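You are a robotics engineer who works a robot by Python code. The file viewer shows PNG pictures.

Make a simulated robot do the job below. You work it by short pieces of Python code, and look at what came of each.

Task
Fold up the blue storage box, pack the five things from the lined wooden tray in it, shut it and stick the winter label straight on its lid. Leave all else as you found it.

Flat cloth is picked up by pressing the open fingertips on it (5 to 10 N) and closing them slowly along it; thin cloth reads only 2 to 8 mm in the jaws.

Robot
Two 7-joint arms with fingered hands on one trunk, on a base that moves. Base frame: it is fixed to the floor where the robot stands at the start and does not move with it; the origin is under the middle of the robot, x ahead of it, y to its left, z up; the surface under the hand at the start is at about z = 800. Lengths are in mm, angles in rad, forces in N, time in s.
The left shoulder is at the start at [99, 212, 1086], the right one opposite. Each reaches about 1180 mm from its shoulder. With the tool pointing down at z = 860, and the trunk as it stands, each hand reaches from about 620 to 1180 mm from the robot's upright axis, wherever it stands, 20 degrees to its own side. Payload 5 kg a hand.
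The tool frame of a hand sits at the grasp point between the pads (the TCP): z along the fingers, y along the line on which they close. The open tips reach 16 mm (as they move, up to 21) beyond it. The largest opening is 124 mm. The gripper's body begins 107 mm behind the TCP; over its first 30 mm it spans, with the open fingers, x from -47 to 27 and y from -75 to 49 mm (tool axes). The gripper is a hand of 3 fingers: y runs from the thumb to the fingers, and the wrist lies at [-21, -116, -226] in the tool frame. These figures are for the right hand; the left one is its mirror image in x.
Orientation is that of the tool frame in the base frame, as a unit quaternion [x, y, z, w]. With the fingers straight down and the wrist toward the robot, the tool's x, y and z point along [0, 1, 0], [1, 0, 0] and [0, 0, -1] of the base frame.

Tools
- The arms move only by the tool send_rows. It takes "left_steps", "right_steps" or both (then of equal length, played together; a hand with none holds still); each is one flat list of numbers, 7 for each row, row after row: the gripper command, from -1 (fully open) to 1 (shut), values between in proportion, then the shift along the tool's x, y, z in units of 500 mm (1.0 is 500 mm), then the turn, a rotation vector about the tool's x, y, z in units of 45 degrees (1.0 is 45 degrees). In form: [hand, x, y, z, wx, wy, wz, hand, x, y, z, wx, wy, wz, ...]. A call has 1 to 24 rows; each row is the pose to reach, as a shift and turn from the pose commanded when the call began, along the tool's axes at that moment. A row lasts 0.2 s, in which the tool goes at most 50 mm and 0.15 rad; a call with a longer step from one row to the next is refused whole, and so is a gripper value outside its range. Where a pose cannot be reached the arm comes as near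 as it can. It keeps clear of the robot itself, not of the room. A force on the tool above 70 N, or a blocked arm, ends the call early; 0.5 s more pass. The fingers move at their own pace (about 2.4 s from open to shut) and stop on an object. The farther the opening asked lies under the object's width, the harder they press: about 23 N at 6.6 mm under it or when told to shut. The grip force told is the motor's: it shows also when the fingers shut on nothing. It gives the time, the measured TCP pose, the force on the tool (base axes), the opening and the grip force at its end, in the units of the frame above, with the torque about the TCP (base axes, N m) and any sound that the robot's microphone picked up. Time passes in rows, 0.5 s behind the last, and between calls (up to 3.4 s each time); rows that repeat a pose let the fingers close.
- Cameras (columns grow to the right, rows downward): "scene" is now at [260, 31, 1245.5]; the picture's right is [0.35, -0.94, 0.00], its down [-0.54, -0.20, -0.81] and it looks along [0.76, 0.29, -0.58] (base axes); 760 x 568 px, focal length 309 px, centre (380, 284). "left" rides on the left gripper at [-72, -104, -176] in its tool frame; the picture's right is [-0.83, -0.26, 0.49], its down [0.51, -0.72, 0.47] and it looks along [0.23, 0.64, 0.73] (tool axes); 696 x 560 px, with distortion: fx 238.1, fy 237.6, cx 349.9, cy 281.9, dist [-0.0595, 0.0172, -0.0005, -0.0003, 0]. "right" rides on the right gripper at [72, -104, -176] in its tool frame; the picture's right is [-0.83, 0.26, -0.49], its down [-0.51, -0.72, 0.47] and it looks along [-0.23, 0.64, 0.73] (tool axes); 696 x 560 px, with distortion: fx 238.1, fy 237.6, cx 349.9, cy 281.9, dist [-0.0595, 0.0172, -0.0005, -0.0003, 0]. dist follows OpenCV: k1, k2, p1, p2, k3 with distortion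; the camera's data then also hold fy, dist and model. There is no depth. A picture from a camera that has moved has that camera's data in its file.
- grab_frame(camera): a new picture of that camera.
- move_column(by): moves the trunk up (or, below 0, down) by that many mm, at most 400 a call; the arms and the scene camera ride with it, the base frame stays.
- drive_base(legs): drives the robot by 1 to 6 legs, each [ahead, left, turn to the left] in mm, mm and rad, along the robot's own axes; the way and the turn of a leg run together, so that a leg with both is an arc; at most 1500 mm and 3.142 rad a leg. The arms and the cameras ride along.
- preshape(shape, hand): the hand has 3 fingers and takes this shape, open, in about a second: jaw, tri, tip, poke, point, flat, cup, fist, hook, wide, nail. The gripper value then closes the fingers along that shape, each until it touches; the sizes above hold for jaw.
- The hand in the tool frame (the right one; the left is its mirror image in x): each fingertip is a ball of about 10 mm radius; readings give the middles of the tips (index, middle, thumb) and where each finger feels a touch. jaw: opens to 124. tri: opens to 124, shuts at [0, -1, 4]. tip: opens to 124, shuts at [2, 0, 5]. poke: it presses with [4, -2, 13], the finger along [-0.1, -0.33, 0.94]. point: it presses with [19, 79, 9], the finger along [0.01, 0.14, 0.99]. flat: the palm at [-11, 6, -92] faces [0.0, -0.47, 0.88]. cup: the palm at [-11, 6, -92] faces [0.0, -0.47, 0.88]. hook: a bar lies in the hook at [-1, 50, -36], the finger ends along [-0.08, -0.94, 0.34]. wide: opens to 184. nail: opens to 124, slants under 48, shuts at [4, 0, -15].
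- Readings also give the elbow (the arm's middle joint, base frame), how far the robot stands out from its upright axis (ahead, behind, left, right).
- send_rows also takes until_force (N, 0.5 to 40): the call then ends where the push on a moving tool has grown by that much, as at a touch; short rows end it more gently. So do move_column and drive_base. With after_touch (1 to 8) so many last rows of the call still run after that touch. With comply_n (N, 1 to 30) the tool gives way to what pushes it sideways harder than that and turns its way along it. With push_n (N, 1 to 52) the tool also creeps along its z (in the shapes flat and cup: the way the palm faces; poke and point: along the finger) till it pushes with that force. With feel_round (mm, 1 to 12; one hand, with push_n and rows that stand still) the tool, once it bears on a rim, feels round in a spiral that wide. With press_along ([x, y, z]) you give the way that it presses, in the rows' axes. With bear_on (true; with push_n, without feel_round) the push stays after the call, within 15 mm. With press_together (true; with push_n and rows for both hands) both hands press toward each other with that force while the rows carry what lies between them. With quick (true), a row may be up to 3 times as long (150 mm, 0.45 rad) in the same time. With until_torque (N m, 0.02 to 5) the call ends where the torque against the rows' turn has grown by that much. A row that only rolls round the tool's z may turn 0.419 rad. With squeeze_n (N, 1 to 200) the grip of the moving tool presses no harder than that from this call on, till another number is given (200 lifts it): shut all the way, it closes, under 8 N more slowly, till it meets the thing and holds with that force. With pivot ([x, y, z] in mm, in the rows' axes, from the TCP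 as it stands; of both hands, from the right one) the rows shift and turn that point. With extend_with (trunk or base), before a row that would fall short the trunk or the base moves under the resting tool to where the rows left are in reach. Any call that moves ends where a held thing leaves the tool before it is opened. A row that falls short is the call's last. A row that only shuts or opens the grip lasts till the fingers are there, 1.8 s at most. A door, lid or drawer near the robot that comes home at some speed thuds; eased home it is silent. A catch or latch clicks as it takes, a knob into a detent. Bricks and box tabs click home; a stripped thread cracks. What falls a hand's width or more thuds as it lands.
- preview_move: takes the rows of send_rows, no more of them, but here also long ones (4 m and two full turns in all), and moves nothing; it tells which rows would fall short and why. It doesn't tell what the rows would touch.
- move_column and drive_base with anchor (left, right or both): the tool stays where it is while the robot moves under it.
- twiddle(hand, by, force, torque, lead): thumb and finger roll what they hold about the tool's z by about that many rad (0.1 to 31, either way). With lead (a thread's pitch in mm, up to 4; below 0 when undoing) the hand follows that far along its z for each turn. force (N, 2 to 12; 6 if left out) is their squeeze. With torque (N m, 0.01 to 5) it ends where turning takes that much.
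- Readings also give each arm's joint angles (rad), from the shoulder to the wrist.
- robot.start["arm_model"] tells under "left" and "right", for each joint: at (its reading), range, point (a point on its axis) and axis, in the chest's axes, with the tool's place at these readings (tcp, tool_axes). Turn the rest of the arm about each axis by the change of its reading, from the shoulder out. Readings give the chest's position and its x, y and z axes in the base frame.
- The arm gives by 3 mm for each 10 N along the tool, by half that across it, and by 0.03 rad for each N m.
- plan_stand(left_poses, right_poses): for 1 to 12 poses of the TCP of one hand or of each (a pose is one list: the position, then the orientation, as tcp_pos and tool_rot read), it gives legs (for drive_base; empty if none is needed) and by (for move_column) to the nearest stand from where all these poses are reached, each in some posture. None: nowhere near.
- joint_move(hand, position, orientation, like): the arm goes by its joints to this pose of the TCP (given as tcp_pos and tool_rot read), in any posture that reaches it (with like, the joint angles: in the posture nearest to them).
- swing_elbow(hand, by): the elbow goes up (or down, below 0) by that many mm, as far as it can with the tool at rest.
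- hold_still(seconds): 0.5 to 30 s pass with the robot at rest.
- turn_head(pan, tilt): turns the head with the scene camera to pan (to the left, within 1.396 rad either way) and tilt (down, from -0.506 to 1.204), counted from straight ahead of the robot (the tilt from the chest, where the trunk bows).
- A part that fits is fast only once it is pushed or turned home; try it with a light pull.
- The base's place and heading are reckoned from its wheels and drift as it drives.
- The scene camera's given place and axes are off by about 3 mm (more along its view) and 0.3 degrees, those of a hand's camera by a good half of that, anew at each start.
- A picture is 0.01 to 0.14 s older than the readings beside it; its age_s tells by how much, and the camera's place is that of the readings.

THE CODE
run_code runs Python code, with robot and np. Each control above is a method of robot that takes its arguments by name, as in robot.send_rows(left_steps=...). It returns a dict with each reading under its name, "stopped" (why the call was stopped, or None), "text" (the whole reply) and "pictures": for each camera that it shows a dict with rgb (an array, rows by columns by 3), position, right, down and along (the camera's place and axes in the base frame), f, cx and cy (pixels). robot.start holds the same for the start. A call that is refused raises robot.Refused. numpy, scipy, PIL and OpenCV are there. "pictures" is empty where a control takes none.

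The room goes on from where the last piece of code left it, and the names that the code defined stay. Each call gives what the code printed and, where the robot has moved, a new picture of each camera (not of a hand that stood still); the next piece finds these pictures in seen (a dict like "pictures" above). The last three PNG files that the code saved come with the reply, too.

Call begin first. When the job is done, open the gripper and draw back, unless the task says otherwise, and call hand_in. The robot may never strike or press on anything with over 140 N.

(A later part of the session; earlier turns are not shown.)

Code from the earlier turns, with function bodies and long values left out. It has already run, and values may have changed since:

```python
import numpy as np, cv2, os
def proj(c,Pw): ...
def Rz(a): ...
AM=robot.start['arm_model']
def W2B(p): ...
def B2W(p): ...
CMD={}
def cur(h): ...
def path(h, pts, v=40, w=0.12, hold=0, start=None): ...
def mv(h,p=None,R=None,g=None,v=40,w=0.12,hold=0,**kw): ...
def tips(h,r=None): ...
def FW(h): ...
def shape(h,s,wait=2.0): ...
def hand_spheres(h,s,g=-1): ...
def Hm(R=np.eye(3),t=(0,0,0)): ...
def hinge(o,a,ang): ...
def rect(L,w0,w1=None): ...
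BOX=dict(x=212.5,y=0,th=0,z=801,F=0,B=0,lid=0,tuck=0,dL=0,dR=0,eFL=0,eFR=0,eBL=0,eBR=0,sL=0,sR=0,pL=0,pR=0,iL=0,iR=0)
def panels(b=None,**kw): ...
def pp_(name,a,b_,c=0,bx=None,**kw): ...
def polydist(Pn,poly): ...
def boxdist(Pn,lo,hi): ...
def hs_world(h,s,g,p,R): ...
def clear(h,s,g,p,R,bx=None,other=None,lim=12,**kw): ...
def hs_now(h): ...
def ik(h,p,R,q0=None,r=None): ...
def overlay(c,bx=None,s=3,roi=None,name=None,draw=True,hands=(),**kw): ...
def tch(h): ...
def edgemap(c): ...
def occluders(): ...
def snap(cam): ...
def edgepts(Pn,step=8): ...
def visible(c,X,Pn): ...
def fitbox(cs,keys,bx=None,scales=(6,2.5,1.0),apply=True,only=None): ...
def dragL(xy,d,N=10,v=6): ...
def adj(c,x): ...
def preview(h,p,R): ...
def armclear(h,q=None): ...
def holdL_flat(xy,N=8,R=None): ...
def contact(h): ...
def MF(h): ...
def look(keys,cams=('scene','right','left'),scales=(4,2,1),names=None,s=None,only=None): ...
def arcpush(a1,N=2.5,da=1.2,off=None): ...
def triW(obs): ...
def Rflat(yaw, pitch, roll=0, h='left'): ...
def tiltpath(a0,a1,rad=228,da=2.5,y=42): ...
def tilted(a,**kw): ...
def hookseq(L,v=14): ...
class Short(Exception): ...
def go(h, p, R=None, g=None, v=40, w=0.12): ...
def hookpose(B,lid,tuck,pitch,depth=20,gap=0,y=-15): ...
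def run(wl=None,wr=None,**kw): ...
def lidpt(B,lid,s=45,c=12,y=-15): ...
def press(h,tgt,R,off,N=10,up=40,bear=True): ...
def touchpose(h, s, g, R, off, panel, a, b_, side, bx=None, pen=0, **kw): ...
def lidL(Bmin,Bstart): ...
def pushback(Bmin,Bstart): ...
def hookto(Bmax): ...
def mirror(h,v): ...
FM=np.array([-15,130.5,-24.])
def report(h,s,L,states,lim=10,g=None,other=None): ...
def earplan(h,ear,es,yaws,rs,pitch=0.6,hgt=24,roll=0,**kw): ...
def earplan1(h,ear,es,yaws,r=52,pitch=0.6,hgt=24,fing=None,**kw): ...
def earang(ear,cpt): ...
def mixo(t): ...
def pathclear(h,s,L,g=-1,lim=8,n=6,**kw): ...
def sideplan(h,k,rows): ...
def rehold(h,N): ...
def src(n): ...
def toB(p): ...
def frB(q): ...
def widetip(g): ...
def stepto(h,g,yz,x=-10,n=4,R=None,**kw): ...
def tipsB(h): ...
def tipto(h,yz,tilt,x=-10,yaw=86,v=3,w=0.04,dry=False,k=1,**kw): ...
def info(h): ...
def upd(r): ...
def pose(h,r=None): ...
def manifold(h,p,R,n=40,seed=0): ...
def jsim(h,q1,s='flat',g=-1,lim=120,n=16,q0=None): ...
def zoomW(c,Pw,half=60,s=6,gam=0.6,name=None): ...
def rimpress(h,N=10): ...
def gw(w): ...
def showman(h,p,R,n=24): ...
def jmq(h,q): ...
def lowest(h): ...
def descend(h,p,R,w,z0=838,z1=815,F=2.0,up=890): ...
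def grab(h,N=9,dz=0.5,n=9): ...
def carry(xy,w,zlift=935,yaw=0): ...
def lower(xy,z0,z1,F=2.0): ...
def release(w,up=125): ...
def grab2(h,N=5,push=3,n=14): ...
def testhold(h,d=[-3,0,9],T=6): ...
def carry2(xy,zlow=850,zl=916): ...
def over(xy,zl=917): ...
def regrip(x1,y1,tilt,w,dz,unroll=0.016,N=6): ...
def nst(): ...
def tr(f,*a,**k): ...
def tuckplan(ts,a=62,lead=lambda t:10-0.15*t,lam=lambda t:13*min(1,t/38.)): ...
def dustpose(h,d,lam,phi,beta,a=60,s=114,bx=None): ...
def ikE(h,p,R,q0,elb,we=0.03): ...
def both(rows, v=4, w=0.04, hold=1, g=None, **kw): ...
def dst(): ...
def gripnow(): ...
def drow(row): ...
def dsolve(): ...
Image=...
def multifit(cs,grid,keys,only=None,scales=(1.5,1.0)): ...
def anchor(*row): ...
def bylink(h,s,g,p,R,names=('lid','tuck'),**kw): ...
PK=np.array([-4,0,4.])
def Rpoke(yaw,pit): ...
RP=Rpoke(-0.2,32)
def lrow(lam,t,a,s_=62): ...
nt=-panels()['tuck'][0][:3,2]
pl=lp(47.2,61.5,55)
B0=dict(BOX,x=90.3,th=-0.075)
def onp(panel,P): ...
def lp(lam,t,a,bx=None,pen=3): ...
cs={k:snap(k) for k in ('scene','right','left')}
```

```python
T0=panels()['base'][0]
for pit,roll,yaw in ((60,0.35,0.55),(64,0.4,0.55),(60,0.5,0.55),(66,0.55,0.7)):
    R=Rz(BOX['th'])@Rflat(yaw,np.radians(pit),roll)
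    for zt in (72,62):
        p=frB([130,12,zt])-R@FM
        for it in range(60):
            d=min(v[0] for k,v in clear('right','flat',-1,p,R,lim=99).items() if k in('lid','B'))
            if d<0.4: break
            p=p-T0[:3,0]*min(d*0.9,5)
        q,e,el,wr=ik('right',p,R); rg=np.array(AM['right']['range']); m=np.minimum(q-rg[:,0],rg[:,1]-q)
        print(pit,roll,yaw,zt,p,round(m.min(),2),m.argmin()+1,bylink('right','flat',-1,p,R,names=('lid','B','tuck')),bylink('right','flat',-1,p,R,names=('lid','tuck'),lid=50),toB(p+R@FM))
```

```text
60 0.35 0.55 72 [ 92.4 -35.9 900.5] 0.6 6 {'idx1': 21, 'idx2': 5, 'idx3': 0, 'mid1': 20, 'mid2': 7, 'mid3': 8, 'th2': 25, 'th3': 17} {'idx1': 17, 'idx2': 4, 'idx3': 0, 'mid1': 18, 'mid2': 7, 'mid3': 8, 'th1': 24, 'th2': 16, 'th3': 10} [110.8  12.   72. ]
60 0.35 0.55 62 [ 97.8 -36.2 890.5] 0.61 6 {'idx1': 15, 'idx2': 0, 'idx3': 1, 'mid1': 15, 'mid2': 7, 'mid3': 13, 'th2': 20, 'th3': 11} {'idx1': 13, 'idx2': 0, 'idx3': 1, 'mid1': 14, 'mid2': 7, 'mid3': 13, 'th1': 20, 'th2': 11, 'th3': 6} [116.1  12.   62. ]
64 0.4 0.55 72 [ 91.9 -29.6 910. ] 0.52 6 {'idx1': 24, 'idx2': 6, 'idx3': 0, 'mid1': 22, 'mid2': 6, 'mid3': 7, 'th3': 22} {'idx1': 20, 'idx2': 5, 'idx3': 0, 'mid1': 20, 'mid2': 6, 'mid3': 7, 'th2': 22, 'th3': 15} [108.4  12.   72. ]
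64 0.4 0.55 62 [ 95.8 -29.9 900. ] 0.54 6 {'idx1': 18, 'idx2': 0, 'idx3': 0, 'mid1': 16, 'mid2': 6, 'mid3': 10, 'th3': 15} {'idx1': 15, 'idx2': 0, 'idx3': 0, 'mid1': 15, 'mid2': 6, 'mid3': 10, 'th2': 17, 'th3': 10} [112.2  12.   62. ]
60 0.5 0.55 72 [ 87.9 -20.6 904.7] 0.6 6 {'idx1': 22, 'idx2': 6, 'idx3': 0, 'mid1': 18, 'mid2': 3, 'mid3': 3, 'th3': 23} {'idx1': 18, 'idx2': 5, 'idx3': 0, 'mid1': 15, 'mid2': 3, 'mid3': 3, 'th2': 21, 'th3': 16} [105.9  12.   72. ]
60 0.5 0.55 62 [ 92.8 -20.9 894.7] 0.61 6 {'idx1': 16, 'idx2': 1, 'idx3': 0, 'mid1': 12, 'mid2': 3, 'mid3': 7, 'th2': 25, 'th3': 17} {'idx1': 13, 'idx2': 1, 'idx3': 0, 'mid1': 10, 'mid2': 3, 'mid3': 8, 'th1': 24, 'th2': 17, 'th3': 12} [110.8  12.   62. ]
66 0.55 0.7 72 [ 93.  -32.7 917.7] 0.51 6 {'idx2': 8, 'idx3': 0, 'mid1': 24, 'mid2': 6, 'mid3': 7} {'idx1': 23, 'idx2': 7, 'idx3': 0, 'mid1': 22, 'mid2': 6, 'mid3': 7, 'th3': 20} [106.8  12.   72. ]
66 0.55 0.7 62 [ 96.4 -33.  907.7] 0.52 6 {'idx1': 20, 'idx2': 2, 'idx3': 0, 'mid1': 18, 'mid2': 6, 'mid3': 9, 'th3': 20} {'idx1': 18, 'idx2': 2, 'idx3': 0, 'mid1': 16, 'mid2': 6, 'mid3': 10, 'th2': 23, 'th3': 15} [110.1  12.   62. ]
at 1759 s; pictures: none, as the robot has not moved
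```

```python
RB=Rz(BOX['th'])@Rflat(0.55,np.radians(64),0.6)
p=frB([130,0,68])-RB@FM
for it in range(60):
    d=min(v[0] for k,v in clear('right','flat',-1,p,RB,lim=99).items() if k in('lid','B'))
    if d<0.4: break
    p=p-T0[:3,0]*min(d*0.9,5)
pB=p; print(pB,bylink('right','flat',-1,pB,RB,names=('lid','B','tuck')))
p0,R0=CMD['right']; L=[(p0,R0),(p0+[10,0,8],R0),(pB+[10,0,40],RB),(pB+[18,0,0],RB)]
print(pathclear('right','flat',L[1:],lim=15))
run(wr=path('right',L[1:],v=18,hold=1))
r=mv('right',pB-T0[:3,0]*8,RB,v=2.5,until_force=1.5); print(r['stopped'],cur('right')[0]-pB); dst(); print([toB(c) for c in contact('right') or []])
cs={k:snap(k) for k in ('scene','right','left')}
r=multifit([cs['scene'],cs['right']],dict(lid=(55,58),tuck=(82,86),x=(111,115)),['x','y','th','lid','tuck'])
for i,k in enumerate(cs): overlay(cs[k],s={'scene':3}.get(k,1.6 if k=='right' else 2.6),name='abc'[i]+'.png')
print(onp('tuck',contact('left')[0]),toB(pp_('tuck',78,0)))
```

```text
[ 88.5 -21.5 911.5] {'idx1': 23, 'idx2': 5, 'idx3': 1, 'mid1': 16, 'mid2': 0, 'mid3': 1}
{'lid': (13.1, 'mid3')}
stopped in row 9 (right hand): the force on the tool changed by as much as was asked; the commanded pose now lies on the row's line, as far along as the tool got [ 1.6 -0.5  0.7]
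   left F [-0.6  0.3  0. ] w 0.0 gf 0.0 [[0.4, -6.6, 9.7], None, None] err [-1.5 -3.3  1.8]
   right F [ 0.3 -1.  -0.1] w 0.0 gf 0.2 [[15.2, 114.6, -22.6], None, None] err [0. 0. 0.]
[array([90.6, 27.1, 82.5])]
{'x': 118.0, 'y': -25.9, 'th': -0.0652, 'lid': 57.0, 'tuck': 81.5} cost 0.21
{'x': 117.9, 'y': -25.9, 'th': -0.0653, 'lid': 57.0, 'tuck': 81.5} cost 0.21
{'x': 117.9, 'y': -25.9, 'th': -0.0655, 'lid': 57.0, 'tuck': 81.5} cost 0.21
[56.9  9.3  0.5] [-104.6   -0.   113.8]
at 1764 s; pictures: scene, right, a.png, b.png, c.png
```

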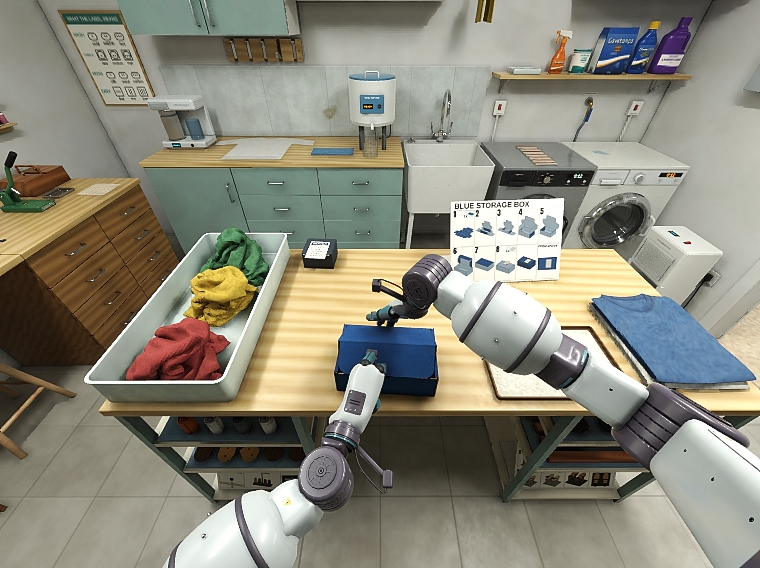

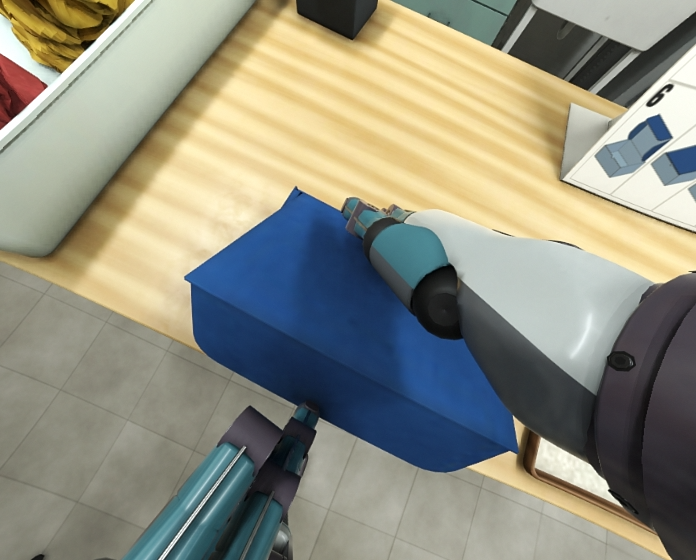

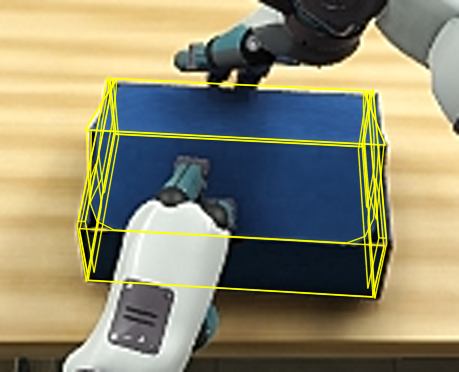

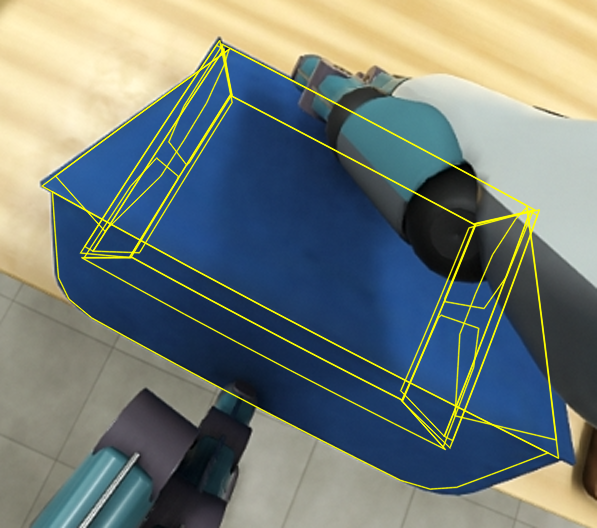

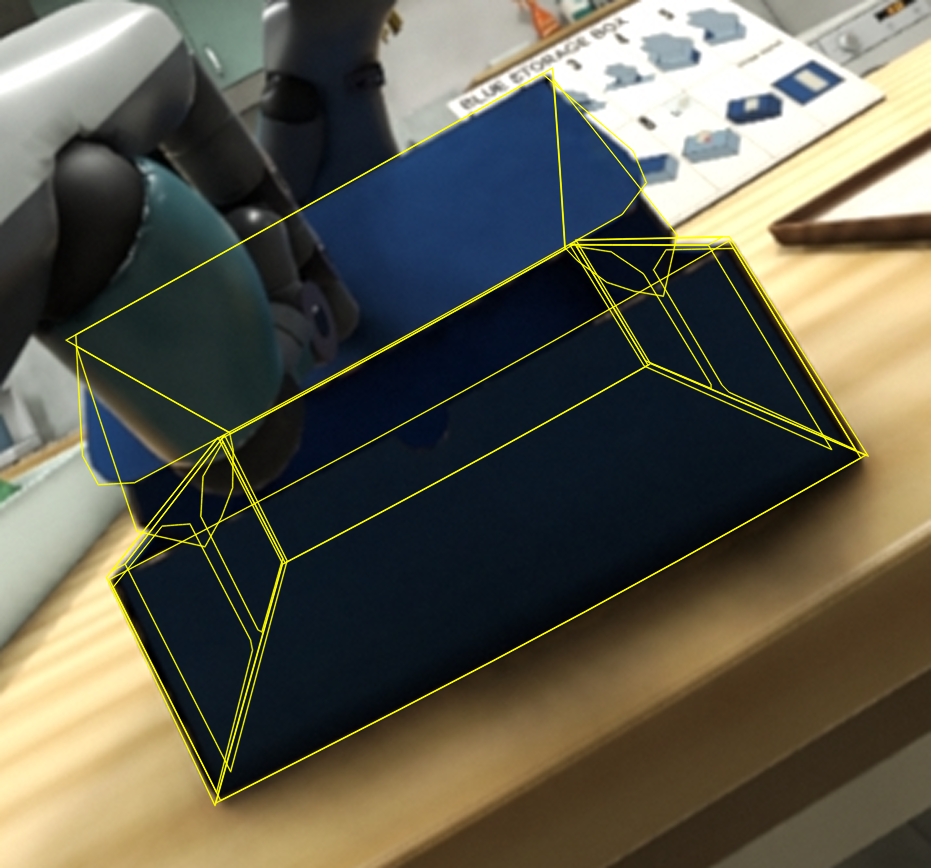

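```python
def lp(lam,t,a,bx=None,pen=0): return touchpose('left','poke',-1,RP,PK,'tuck',a,10,-1,bx=bx,pen=pen,lid=lam,tuck=t)
B1=dict(BOX); oL=CMD['left'][0]-lp(57,81.5,57,B1); print(oL)
run(wl=path('left',[(lp(l,t,a,B1)+oL,RP) for l,t,a in ((56.7,88,56),(56.4,94,55),(56,100,54))],v=3,hold=2)); dst()
def see(grid,keys=['x','y','th','lid','tuck']):
    global cs
    cs={k:snap(k) for k in ('scene','right','left')}
    r=multifit([cs['scene'],cs['right']],grid,keys)
    for i,k in enumerate(cs): overlay(cs[k],s={'scene':3}.get(k,1.6 if k=='right' else 2.6),name='abc'[i]+'.png')
    print([onp('tuck',c) for c in contact('left') or []],'tip',toB(pp_('tuck',78,0)))
see(dict(lid=(55,58),tuck=(92,98),x=(119,)))
```

```text
[ 8.1 -1.7 -1.1]
   left F [-1.8 -1.2  0.2] w 0.0 gf 0.1 [[1.1, -7.0, 11.0], None, None] err [-1.5 -2.1  1.5]
   right F [1.7 0.8 0.7] w 0.0 gf 0.0 [[14.8, 115.0, -22.7], None, None] err [ 0.1  0.1 -0.2]
{'x': 117.6, 'y': -28.0, 'th': -0.0627, 'lid': 56.4, 'tuck': 98.7} cost 0.16
{'x': 117.5, 'y': -28.1, 'th': -0.0625, 'lid': 56.3, 'tuck': 98.8} cost 0.16
{'x': 117.6, 'y': -28.0, 'th': -0.0626, 'lid': 56.4, 'tuck': 98.7} cost 0.16
[array([57.1, 13.3,  2.6])] tip [-84.8   0.  102.8]
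at 1766 s; pictures: scene, left, a.png, b.png, c.png
```

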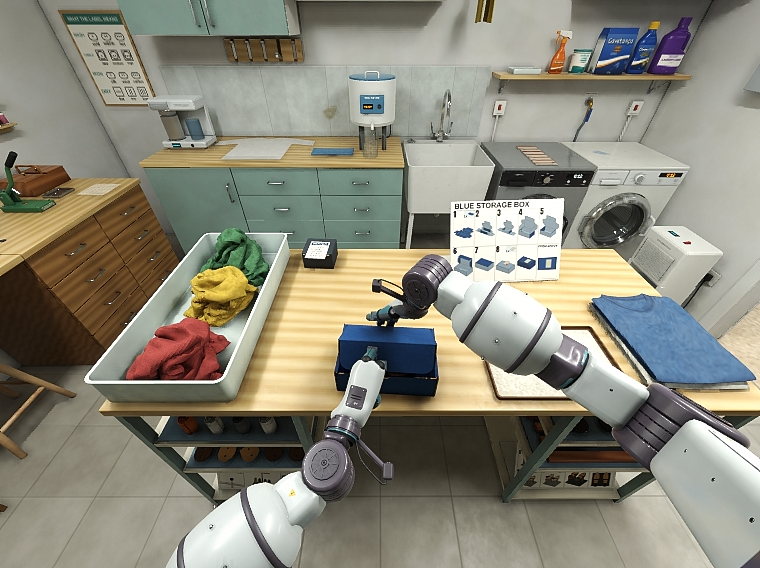

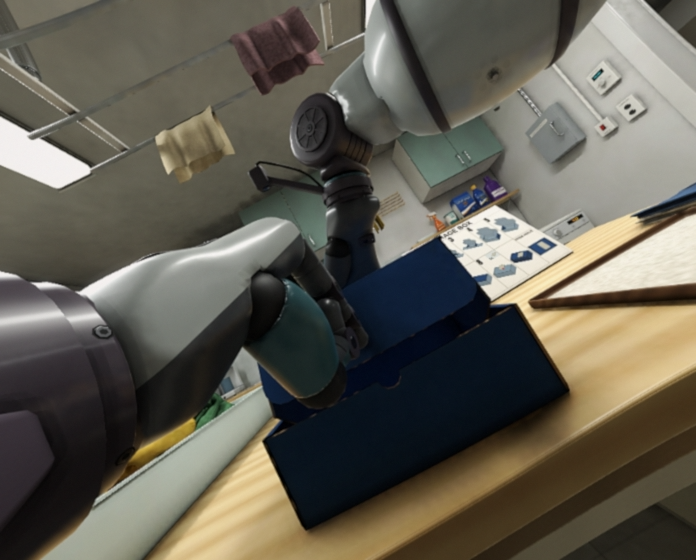

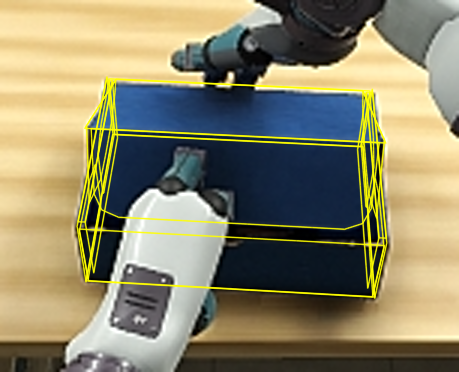

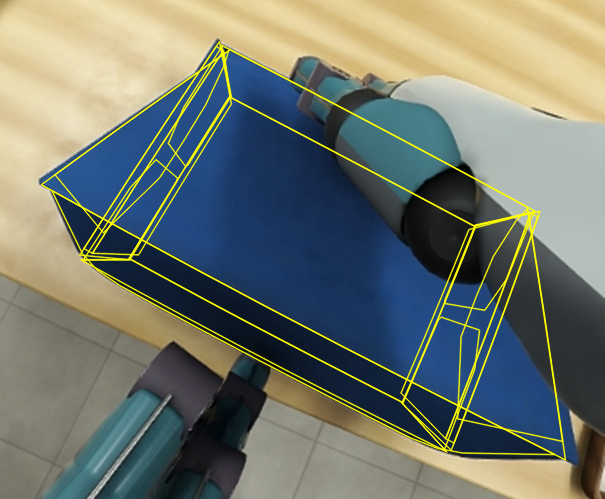

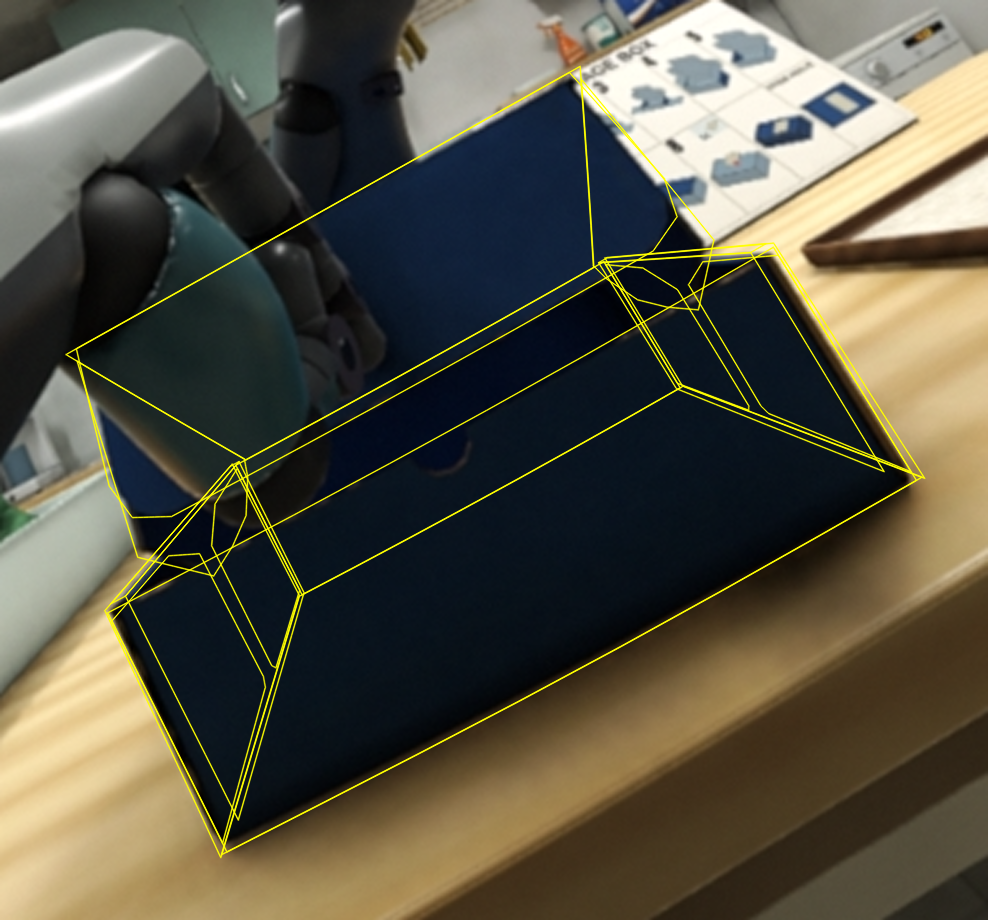

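```python
run(wl=path('left',[(lp(l,t,a,B1)+oL,RP) for l,t,a in ((56,106.5,53),(59.5,107,52.5))],v=2.5,hold=2)); dst()
see(dict(lid=(58,60),tuck=(103,106),x=(118,)))
zoomW(cs['scene'],pp_('tuck',78,0),half=(70,35),s=8,gam=0.5,name='a.png')
```

```text
left F [-2.1 -0.   1.8] w 0.0 gf 0.0 [[1.5, -7.1, 10.8], None, None] err [-2.3 -2.7  0.5]
   right F [ 1.2 -0.3  1.7] w 0.0 gf 0.1 [[15.7, 115.2, -23.2], None, None] err [ 0.2 -0.1 -0.2]
{'x': 117.6, 'y': -28.2, 'th': -0.0623, 'lid': 57.1, 'tuck': 102.6} cost 0.2
{'x': 117.1, 'y': -27.9, 'th': -0.0643, 'lid': 56.8, 'tuck': 103.2} cost 0.2
{'x': 117.5, 'y': -28.2, 'th': -0.0634, 'lid': 57.1, 'tuck': 102.7} cost 0.2
[array([66.5, 13.5,  5.7])] tip [-80.1   0.   98.8]
at 1768 s; pictures: scene, left, b.png, c.png, a.png
```

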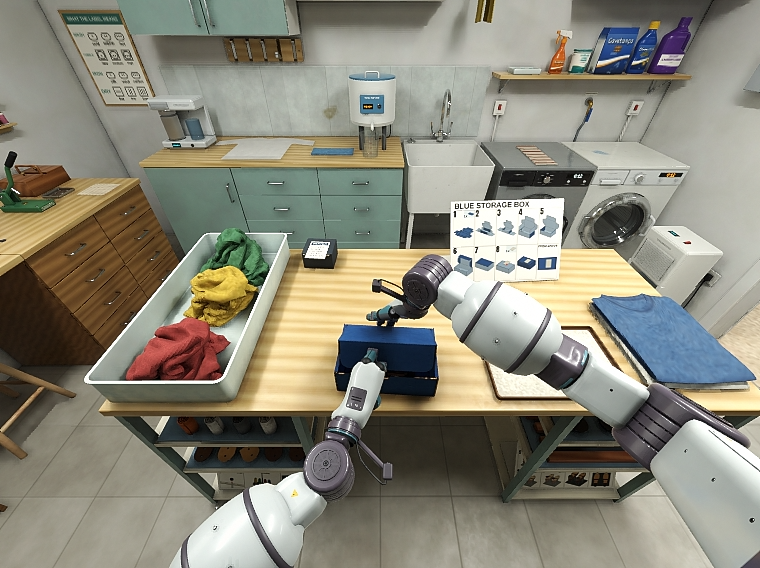

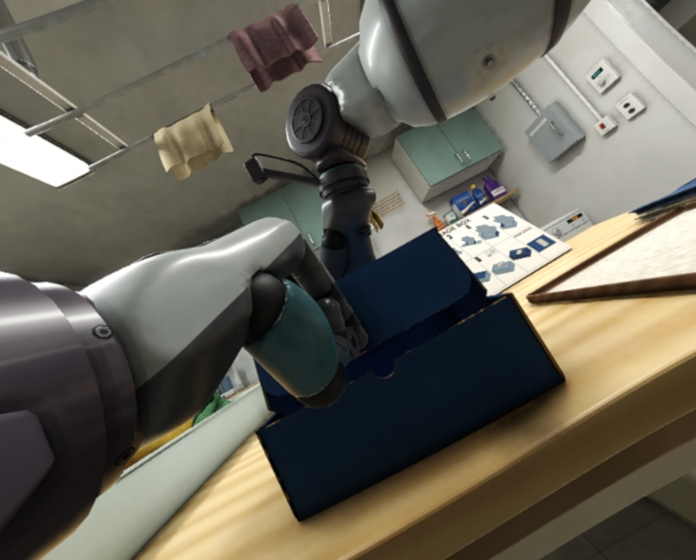

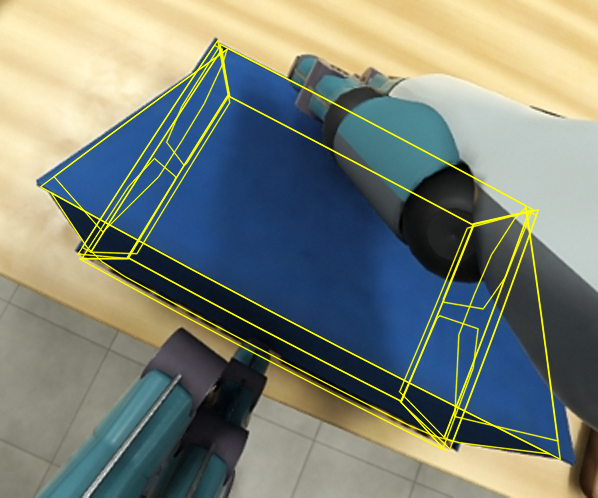

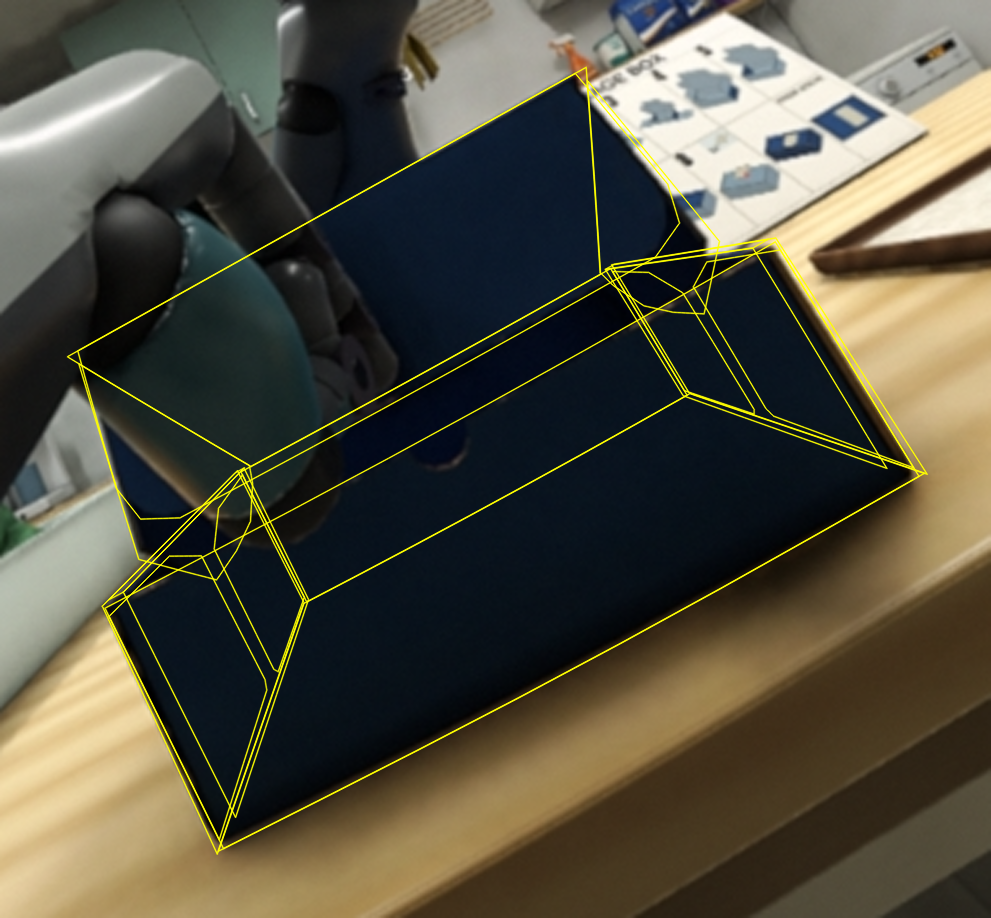

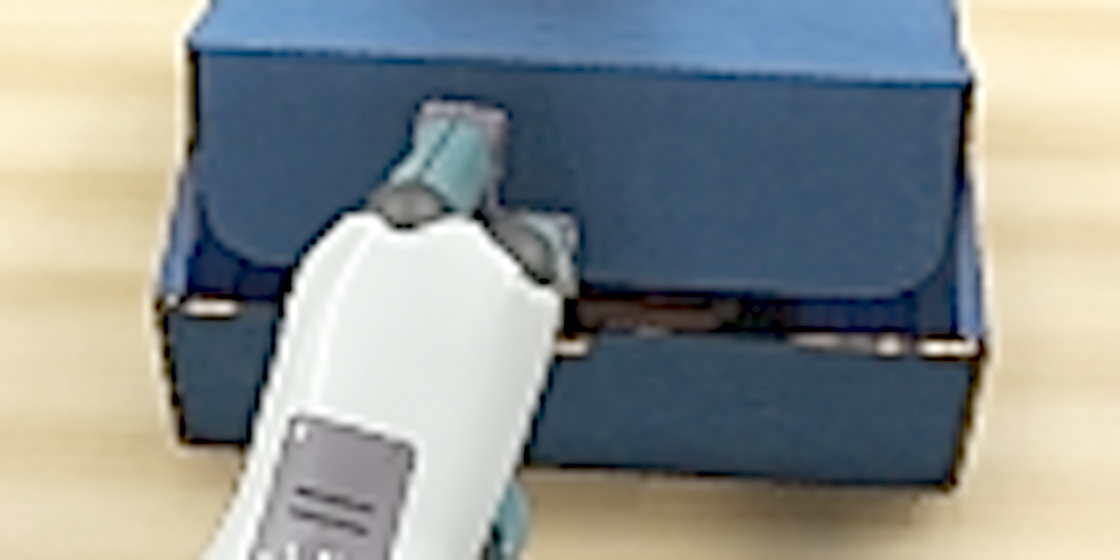

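```python
pR,RR=cur('right'); Pc=np.array(contact('right')[0]); print(toB(Pc),bylink('right','flat',-1,pR,RR,names=('lid','B')))
Ci=pR+RR@np.array([15.5,112,-34.]); print(toB(Ci))
def rr(pit,roll,yaw=0.55):
    R=Rz(B1['th'])@Rflat(yaw,np.radians(pit),roll)
    Q=R@RR.T; return Pc+Q@(pR-Pc),R
for pit,roll in ((64,0.6),(58,0.4),(54,0.3),(50,0.2),(46,0.15),(42,0.1),(38,0.1),(34,0.1)):
    p,R=rr(pit,roll); q,e,el,wr=ik('right',p,R); rg=np.array(AM['right']['range']); m=np.minimum(q-rg[:,0],rg[:,1]-q)
    th=p+R@np.array([52,70,-58.])
    print(pit,roll,p,round(m.min(),2),onp('lid',th),bylink('right','flat',-1,p,R,names=('lid','B'),lid=57),bylink('right','flat',-1,p,R,names=('lid',),lid=68).get('th3'),clear('right','flat',-1,p,R,other=hs_now('left'),lim=10).get('hand'))
```

```text
[85.5 26.8 83.4] {'idx1': 21, 'idx2': 4, 'idx3': -3, 'mid1': 15, 'mid2': -3, 'mid3': -3}
[87.6 23.9 94.1]
64 0.6 [ 90.6 -22.8 913. ] 0.54 [ 49.5  49.2 -37.9] {'idx1': 22, 'idx2': 4, 'idx3': -3, 'mid1': 15, 'mid2': -3, 'mid3': -3} None None
58 0.4 [ 92.2 -41.9 898.3] 0.64 [ 56.7  45.7 -27.6] {'idx1': 18, 'idx2': 3, 'idx3': -3, 'mid1': 17, 'mid2': 2, 'mid3': 3, 'th2': 23, 'th3': 16} None None
54 0.3 [ 94.6 -50.9 889.2] 0.71 [ 59.9  43.1 -21.3] {'idx1': 16, 'idx2': 2, 'idx3': -3, 'mid1': 17, 'mid2': 5, 'mid3': 5, 'th1': 24, 'th2': 15, 'th3': 9} 20 None
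50 0.2 [ 98.4 -59.5 880.5] 0.69 [ 62.3  40.5 -14.6] {'idx1': 13, 'idx2': 1, 'idx3': -4, 'mid1': 16, 'mid2': 7, 'mid3': 7, 'th1': 14, 'th2': 7, 'th3': 3} 14 None
46 0.15 [101.1 -63.3 872.2] 0.67 [63.6 38.3 -9.4] {'idx1': 10, 'idx2': 0, 'idx3': -4, 'mid1': 15, 'mid2': 7, 'mid3': 8, 'palm': 18, 'th1': 4, 'th2': 1, 'th3': -2} 10 None
42 0.1 [104.4 -66.9 864.2] 0.65 [64.4 36.2 -4. ] {'idx1': 7, 'idx2': -1, 'idx3': -4, 'mid1': 14, 'mid2': 8, 'mid3': 9, 'palm': 7, 'th1': -6, 'th2': -6, 'th3': -8} 4 None
38 0.1 [105.9 -66.1 856.1] 0.64 [64.7 34.9 -0.3] {'flange': 16, 'idx1': 4, 'idx2': -2, 'idx3': -4, 'mid1': 11, 'mid2': 7, 'mid3': 8, 'palm': -5, 'th1': -15, 'th2': -12, 'th3': -12} 1 (32.7, 'cam', 'idx1')
34 0.1 [107.9 -65.  848.1] 0.64 [64.7 33.6  3.5] {'flange': 6, 'idx1': 0, 'idx2': -3, 'idx3': -4, 'mid1': 8, 'mid2': 6, 'mid3': 7, 'palm': -18, 'th1': -15, 'th2': -9, 'th3': -8} -3 (31.0, 'cam', 'palm')
at 1768 s; pictures: none, as the robot has not moved
```

```python
print(toB(contact('left')[0]))
def rrow(lam):
    # pitch/roll pair at which the thumb tip just touches the lid at angle lam
    for u in np.arange(0,1.5,0.01):
        pit,roll=52-10*u,0.2-0.45*u; p,R=rr(pit,roll)
        C,r,N=hs_world('right','flat',-1,p,R); T=panels(lid=lam)['lid'][0]; d=-((C-T[:3,3])@T[:3,2])-r-1.2
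        if d[N=='th3'].min()<-1: return p,R,pit,roll
for lam in (57,60,63,66,70):
    p,R,pit,roll=rrow(lam); q,e,el,wr=ik('right',p,R); rg=np.array(AM['right']['range']); m=np.minimum(q-rg[:,0],rg[:,1]-q)
    print(lam,round(pit,1),round(roll,2),p,round(m.min(),2),bylink('right','flat',-1,p,R,names=('lid','B'),lid=lam),clear('right','flat',-1,p,R,other=hs_now('left'),lim=20,lid=lam).get('hand'),armclear('right',q))
```

```text
[-70.7  13.5 107.6]
57 49.6 0.09 [103.3 -68.3 879.8] 0.69 {'idx1': 13, 'idx2': 1, 'idx3': -4, 'mid1': 19, 'mid2': 9, 'mid3': 10, 'th1': 10, 'th2': 4, 'th3': -1} None {}
60 48.2 0.03 [106.6 -73.2 877.3] 0.68 {'idx1': 14, 'idx2': 2, 'idx3': -4, 'mid1': 21, 'mid2': 11, 'mid3': 11, 'th1': 13, 'th2': 4, 'th3': -1} None {}
63 46.8 -0.03 [110.1 -77.8 875.2] 0.68 {'idx1': 15, 'idx2': 2, 'idx3': -4, 'mid1': 23, 'mid2': 12, 'mid3': 13, 'th1': 15, 'th2': 5, 'th3': -1} None {}
66 45.4 -0.1 [113.9 -82.3 873.3] 0.67 {'idx1': 15, 'idx2': 2, 'idx3': -4, 'mid1': 24, 'mid2': 13, 'mid3': 14, 'th1': 17, 'th2': 6, 'th3': -1} (43.9, 'cam', 'idx1') {}
70 43.4 -0.19 [119.6 -88.4 871.1] 0.66 {'idx1': 16, 'idx2': 2, 'idx3': -5, 'mid2': 15, 'mid3': 15, 'th1': 20, 'th2': 7, 'th3': -1} (41.1, 'cam', 'idx1') {}
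at 1768 s; pictures: none, as the robot has not moved
```

```python
mv('left',CMD['left'][0]+[1.5,0,1],v=2)
run(wr=path('right',[rr(60,0.47),rr(56,0.33),rr(52,0.2)],v=8,w=0.05)); dst()
run(wr=path('right',[rrow(57)[:2],rrow(60)[:2]],v=3,w=0.025,hold=2)); dst()
see(dict(lid=(58,61),tuck=(103,106),x=(118,)))
zoomW(cs['scene'],pp_('tuck',78,0),half=(70,35),s=8,gam=0.5,name='a.png'); print(toB(contact('left')[0]),[toB(c) for c in contact('right')])
```

```text
left F [-1.6 -0.2  1.1] w 0.0 gf 0.1 [[1.2, -8.2, 9.8], None, None] err [-1.2 -1.6  1.9]
   right F [0.8 0.2 0.9] w 119.1 gf 0.2 [[18.0, 114.3, -23.3], None, None] err [ 0.9  1.2 -0.1]
   left F [-2.   0.8  0.2] w 0.0 gf 0.1 [[1.4, -10.0, 8.3], None, None] err [-1.  -1.5  1.5]
   right F [4.8 1.3 5.1] w 119.1 gf 0.1 [[18.9, 114.3, -22.2], None, [59.4, 73.2, -46.2]] err [-0.5  1.7  3.6]
{'x': 119.4, 'y': -29.4, 'th': -0.0644, 'lid': 59.0, 'tuck': 97.8} cost 0.27
{'x': 119.4, 'y': -29.4, 'th': -0.0647, 'lid': 59.1, 'tuck': 99.6} cost 0.27
{'x': 119.4, 'y': -29.2, 'th': -0.0646, 'lid': 59.0, 'tuck': 97.9} cost 0.27
[array([61.1, 16.3,  6.9])] tip [-86.6  -0.   95.6]
[-73.6  16.3 108.5] [array([80.7, 31.6, 86.7]), array([ 28.5,  47.1, 117.4])]
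at 1773 s; pictures: scene, right, b.png, c.png, a.png
```

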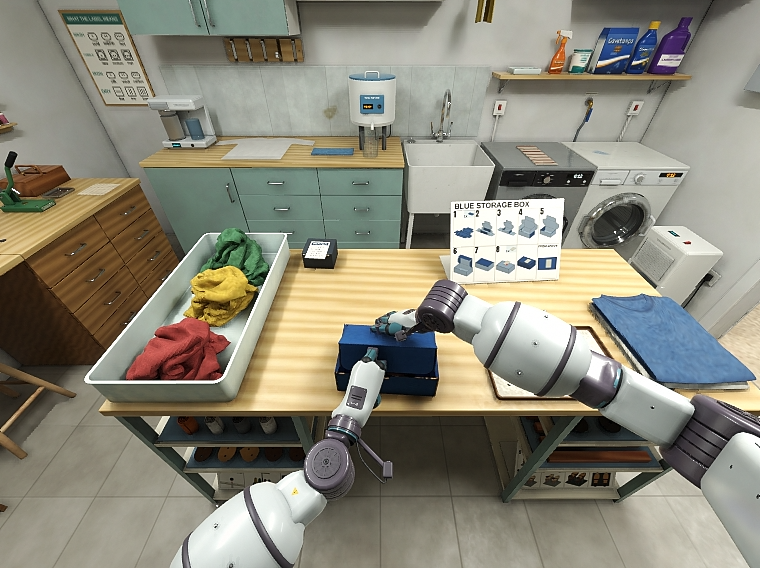

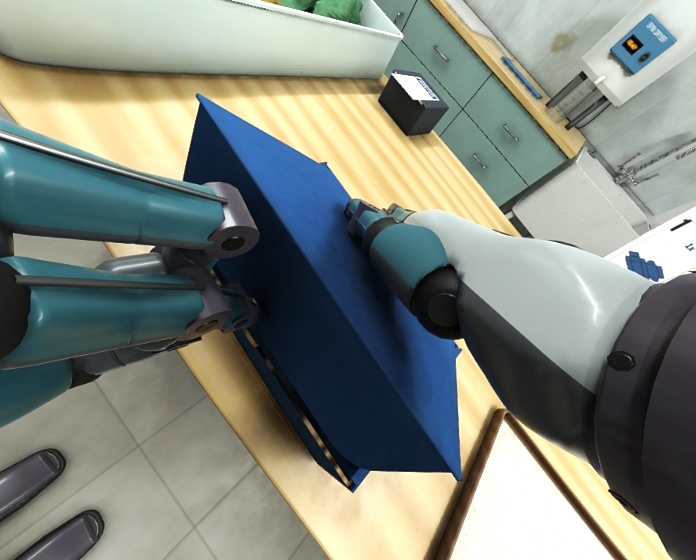

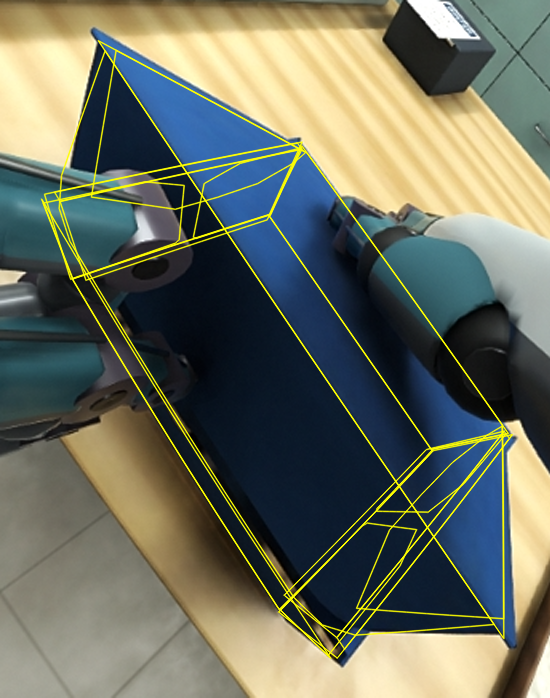

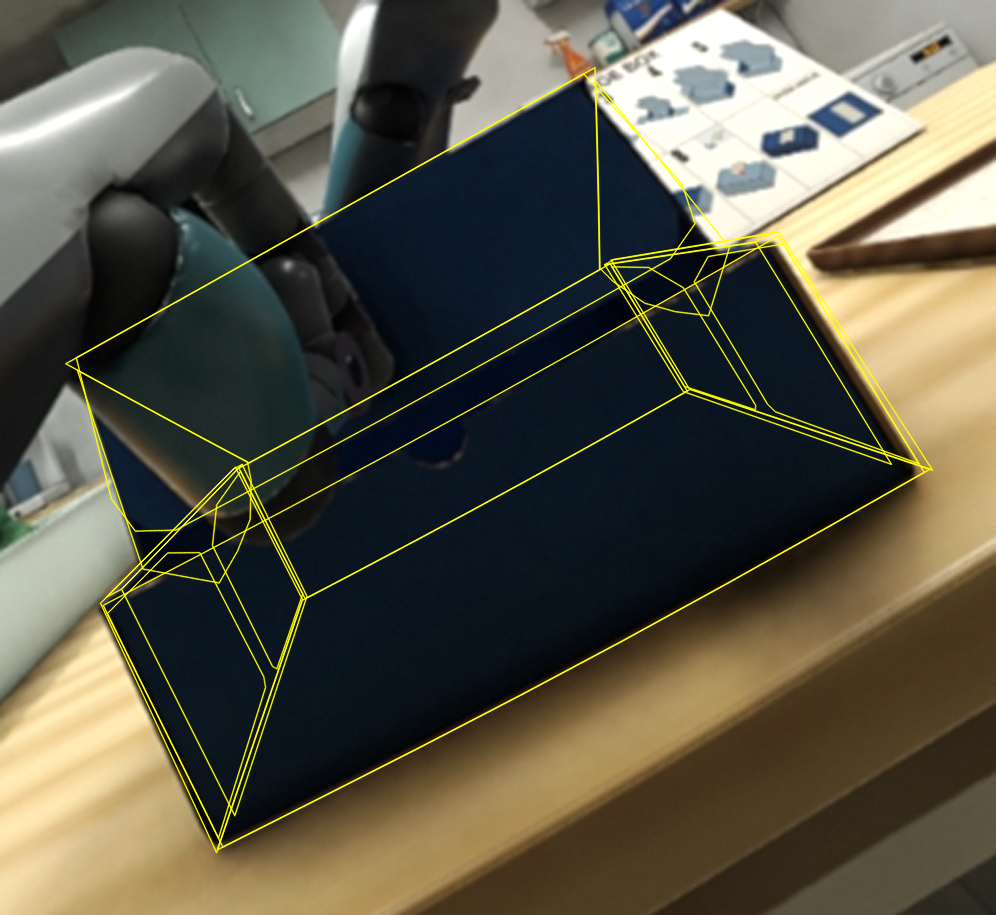

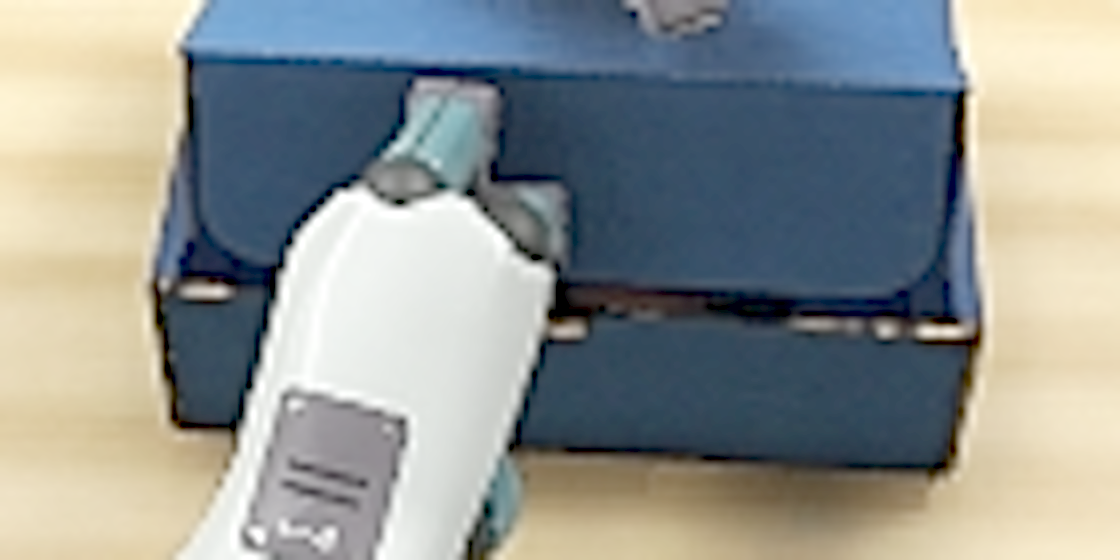

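```python
c=cs['right']; print(toB(B2W(c['position'])))
x0,y0,x1,y1=220,290,400,510
im=cv2.resize(c['rgb'][y0:y1,x0:x1],None,fx=5,fy=5,interpolation=cv2.INTER_CUBIC); im=(255*(im/255.)**0.45).astype(np.uint8)
for t,col in ((100,(255,0,0)),(104,(255,255,0)),(108,(0,255,0))):
    u=proj(c,W2B(np.array([pp_('tuck',78,b,-1.5,tuck=t) for b in (-92,-60,0,60,92)])))
    for a in u: cv2.circle(im,tuple(((a-[x0,y0])*5).astype(int)),3,col,-1)
u=proj(c,W2B(np.array([pp_('F',85,b) for b in (-126,-92,-60,0,60,92,126)])))
for a in u: cv2.circle(im,tuple(((a-[x0,y0])*5).astype(int)),3,(255,0,255),-1)
Image.fromarray(im).save('a.png')
```

```text
[-113.1  -25.2  270.6]
at 1773 s; pictures: a.png
```

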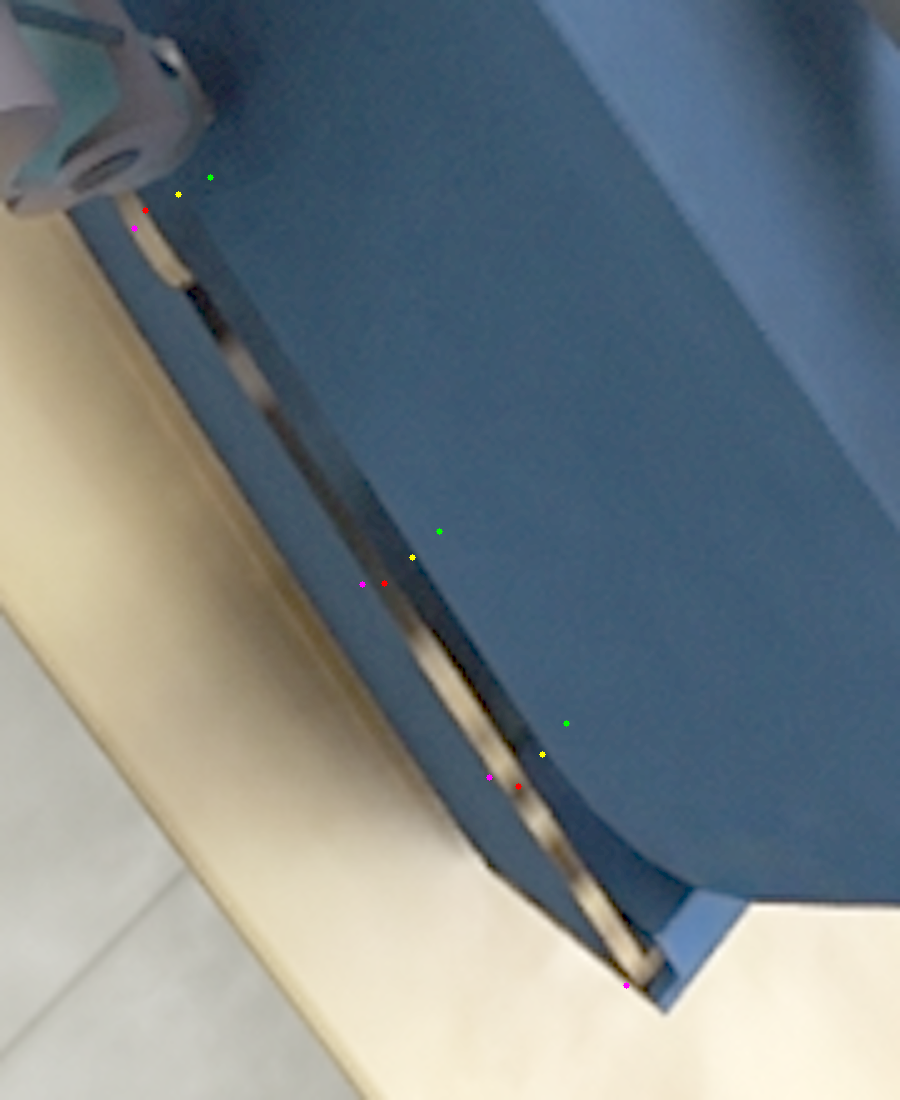

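```python
BOX['tuck']=104.5
mv('left',CMD['left'][0]+[1.8,0,0.5],v=2,hold=1)
for lam in (62.5,65):
    run(wr=path('right',[rrow(lam)[:2]],v=2,w=0.02,hold=2)); dst()
    if np.linalg.norm(FW('right'))>13: break
see(dict(lid=(61,64),tuck=(105,),x=(119,)),keys=['x','y','th','lid'])
c=cs['right']; im=cv2.resize(c['rgb'][260:540,170:470],None,fx=3.5,fy=3.5,interpolation=cv2.INTER_CUBIC); Image.fromarray((255*(im/255.)**0.45).astype(np.uint8)).save('b.png')
zoomW(cs['scene'],pp_('tuck',78,0),half=(70,35),s=8,gam=0.5,name='a.png'); print(toB(contact('left')[0]),[toB(c) for c in contact('right')])
```

```text
left F [-3.3  0.4 -0.1] w 0.0 gf 0.0 [[1.1, -8.6, 9.8], None, None] err [-0.7 -2.2  2.3]
   right F [ 3.1 -1.2  4.3] w 119.1 gf 0.1 [None, None, [59.4, 72.8, -48.4]] err [0.  1.1 2.1]
   left F [-2.8  1.1 -0.2] w 0.0 gf 0.1 [[0.7, -7.7, 9.7], None, None] err [-0.7 -2.6  2.2]
   right F [ 2.7 -0.5  4.3] w 119.1 gf 0.1 [None, None, [60.8, 71.9, -46.8]] err [0.7 2.4 2.5]
{'x': 116.9, 'y': -30.9, 'th': -0.0607, 'lid': 63.3} cost 0.24
{'x': 117.1, 'y': -31.0, 'th': -0.0614, 'lid': 63.3} cost 0.24
[array([46. , 16.1,  4.3])] tip [-77.5  -0.   80.4]
[-66.8  16.1 110.9] [array([ 28.2,  46.8, 113.4])]
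at 1777 s; pictures: scene, right, c.png, b.png, a.png
```

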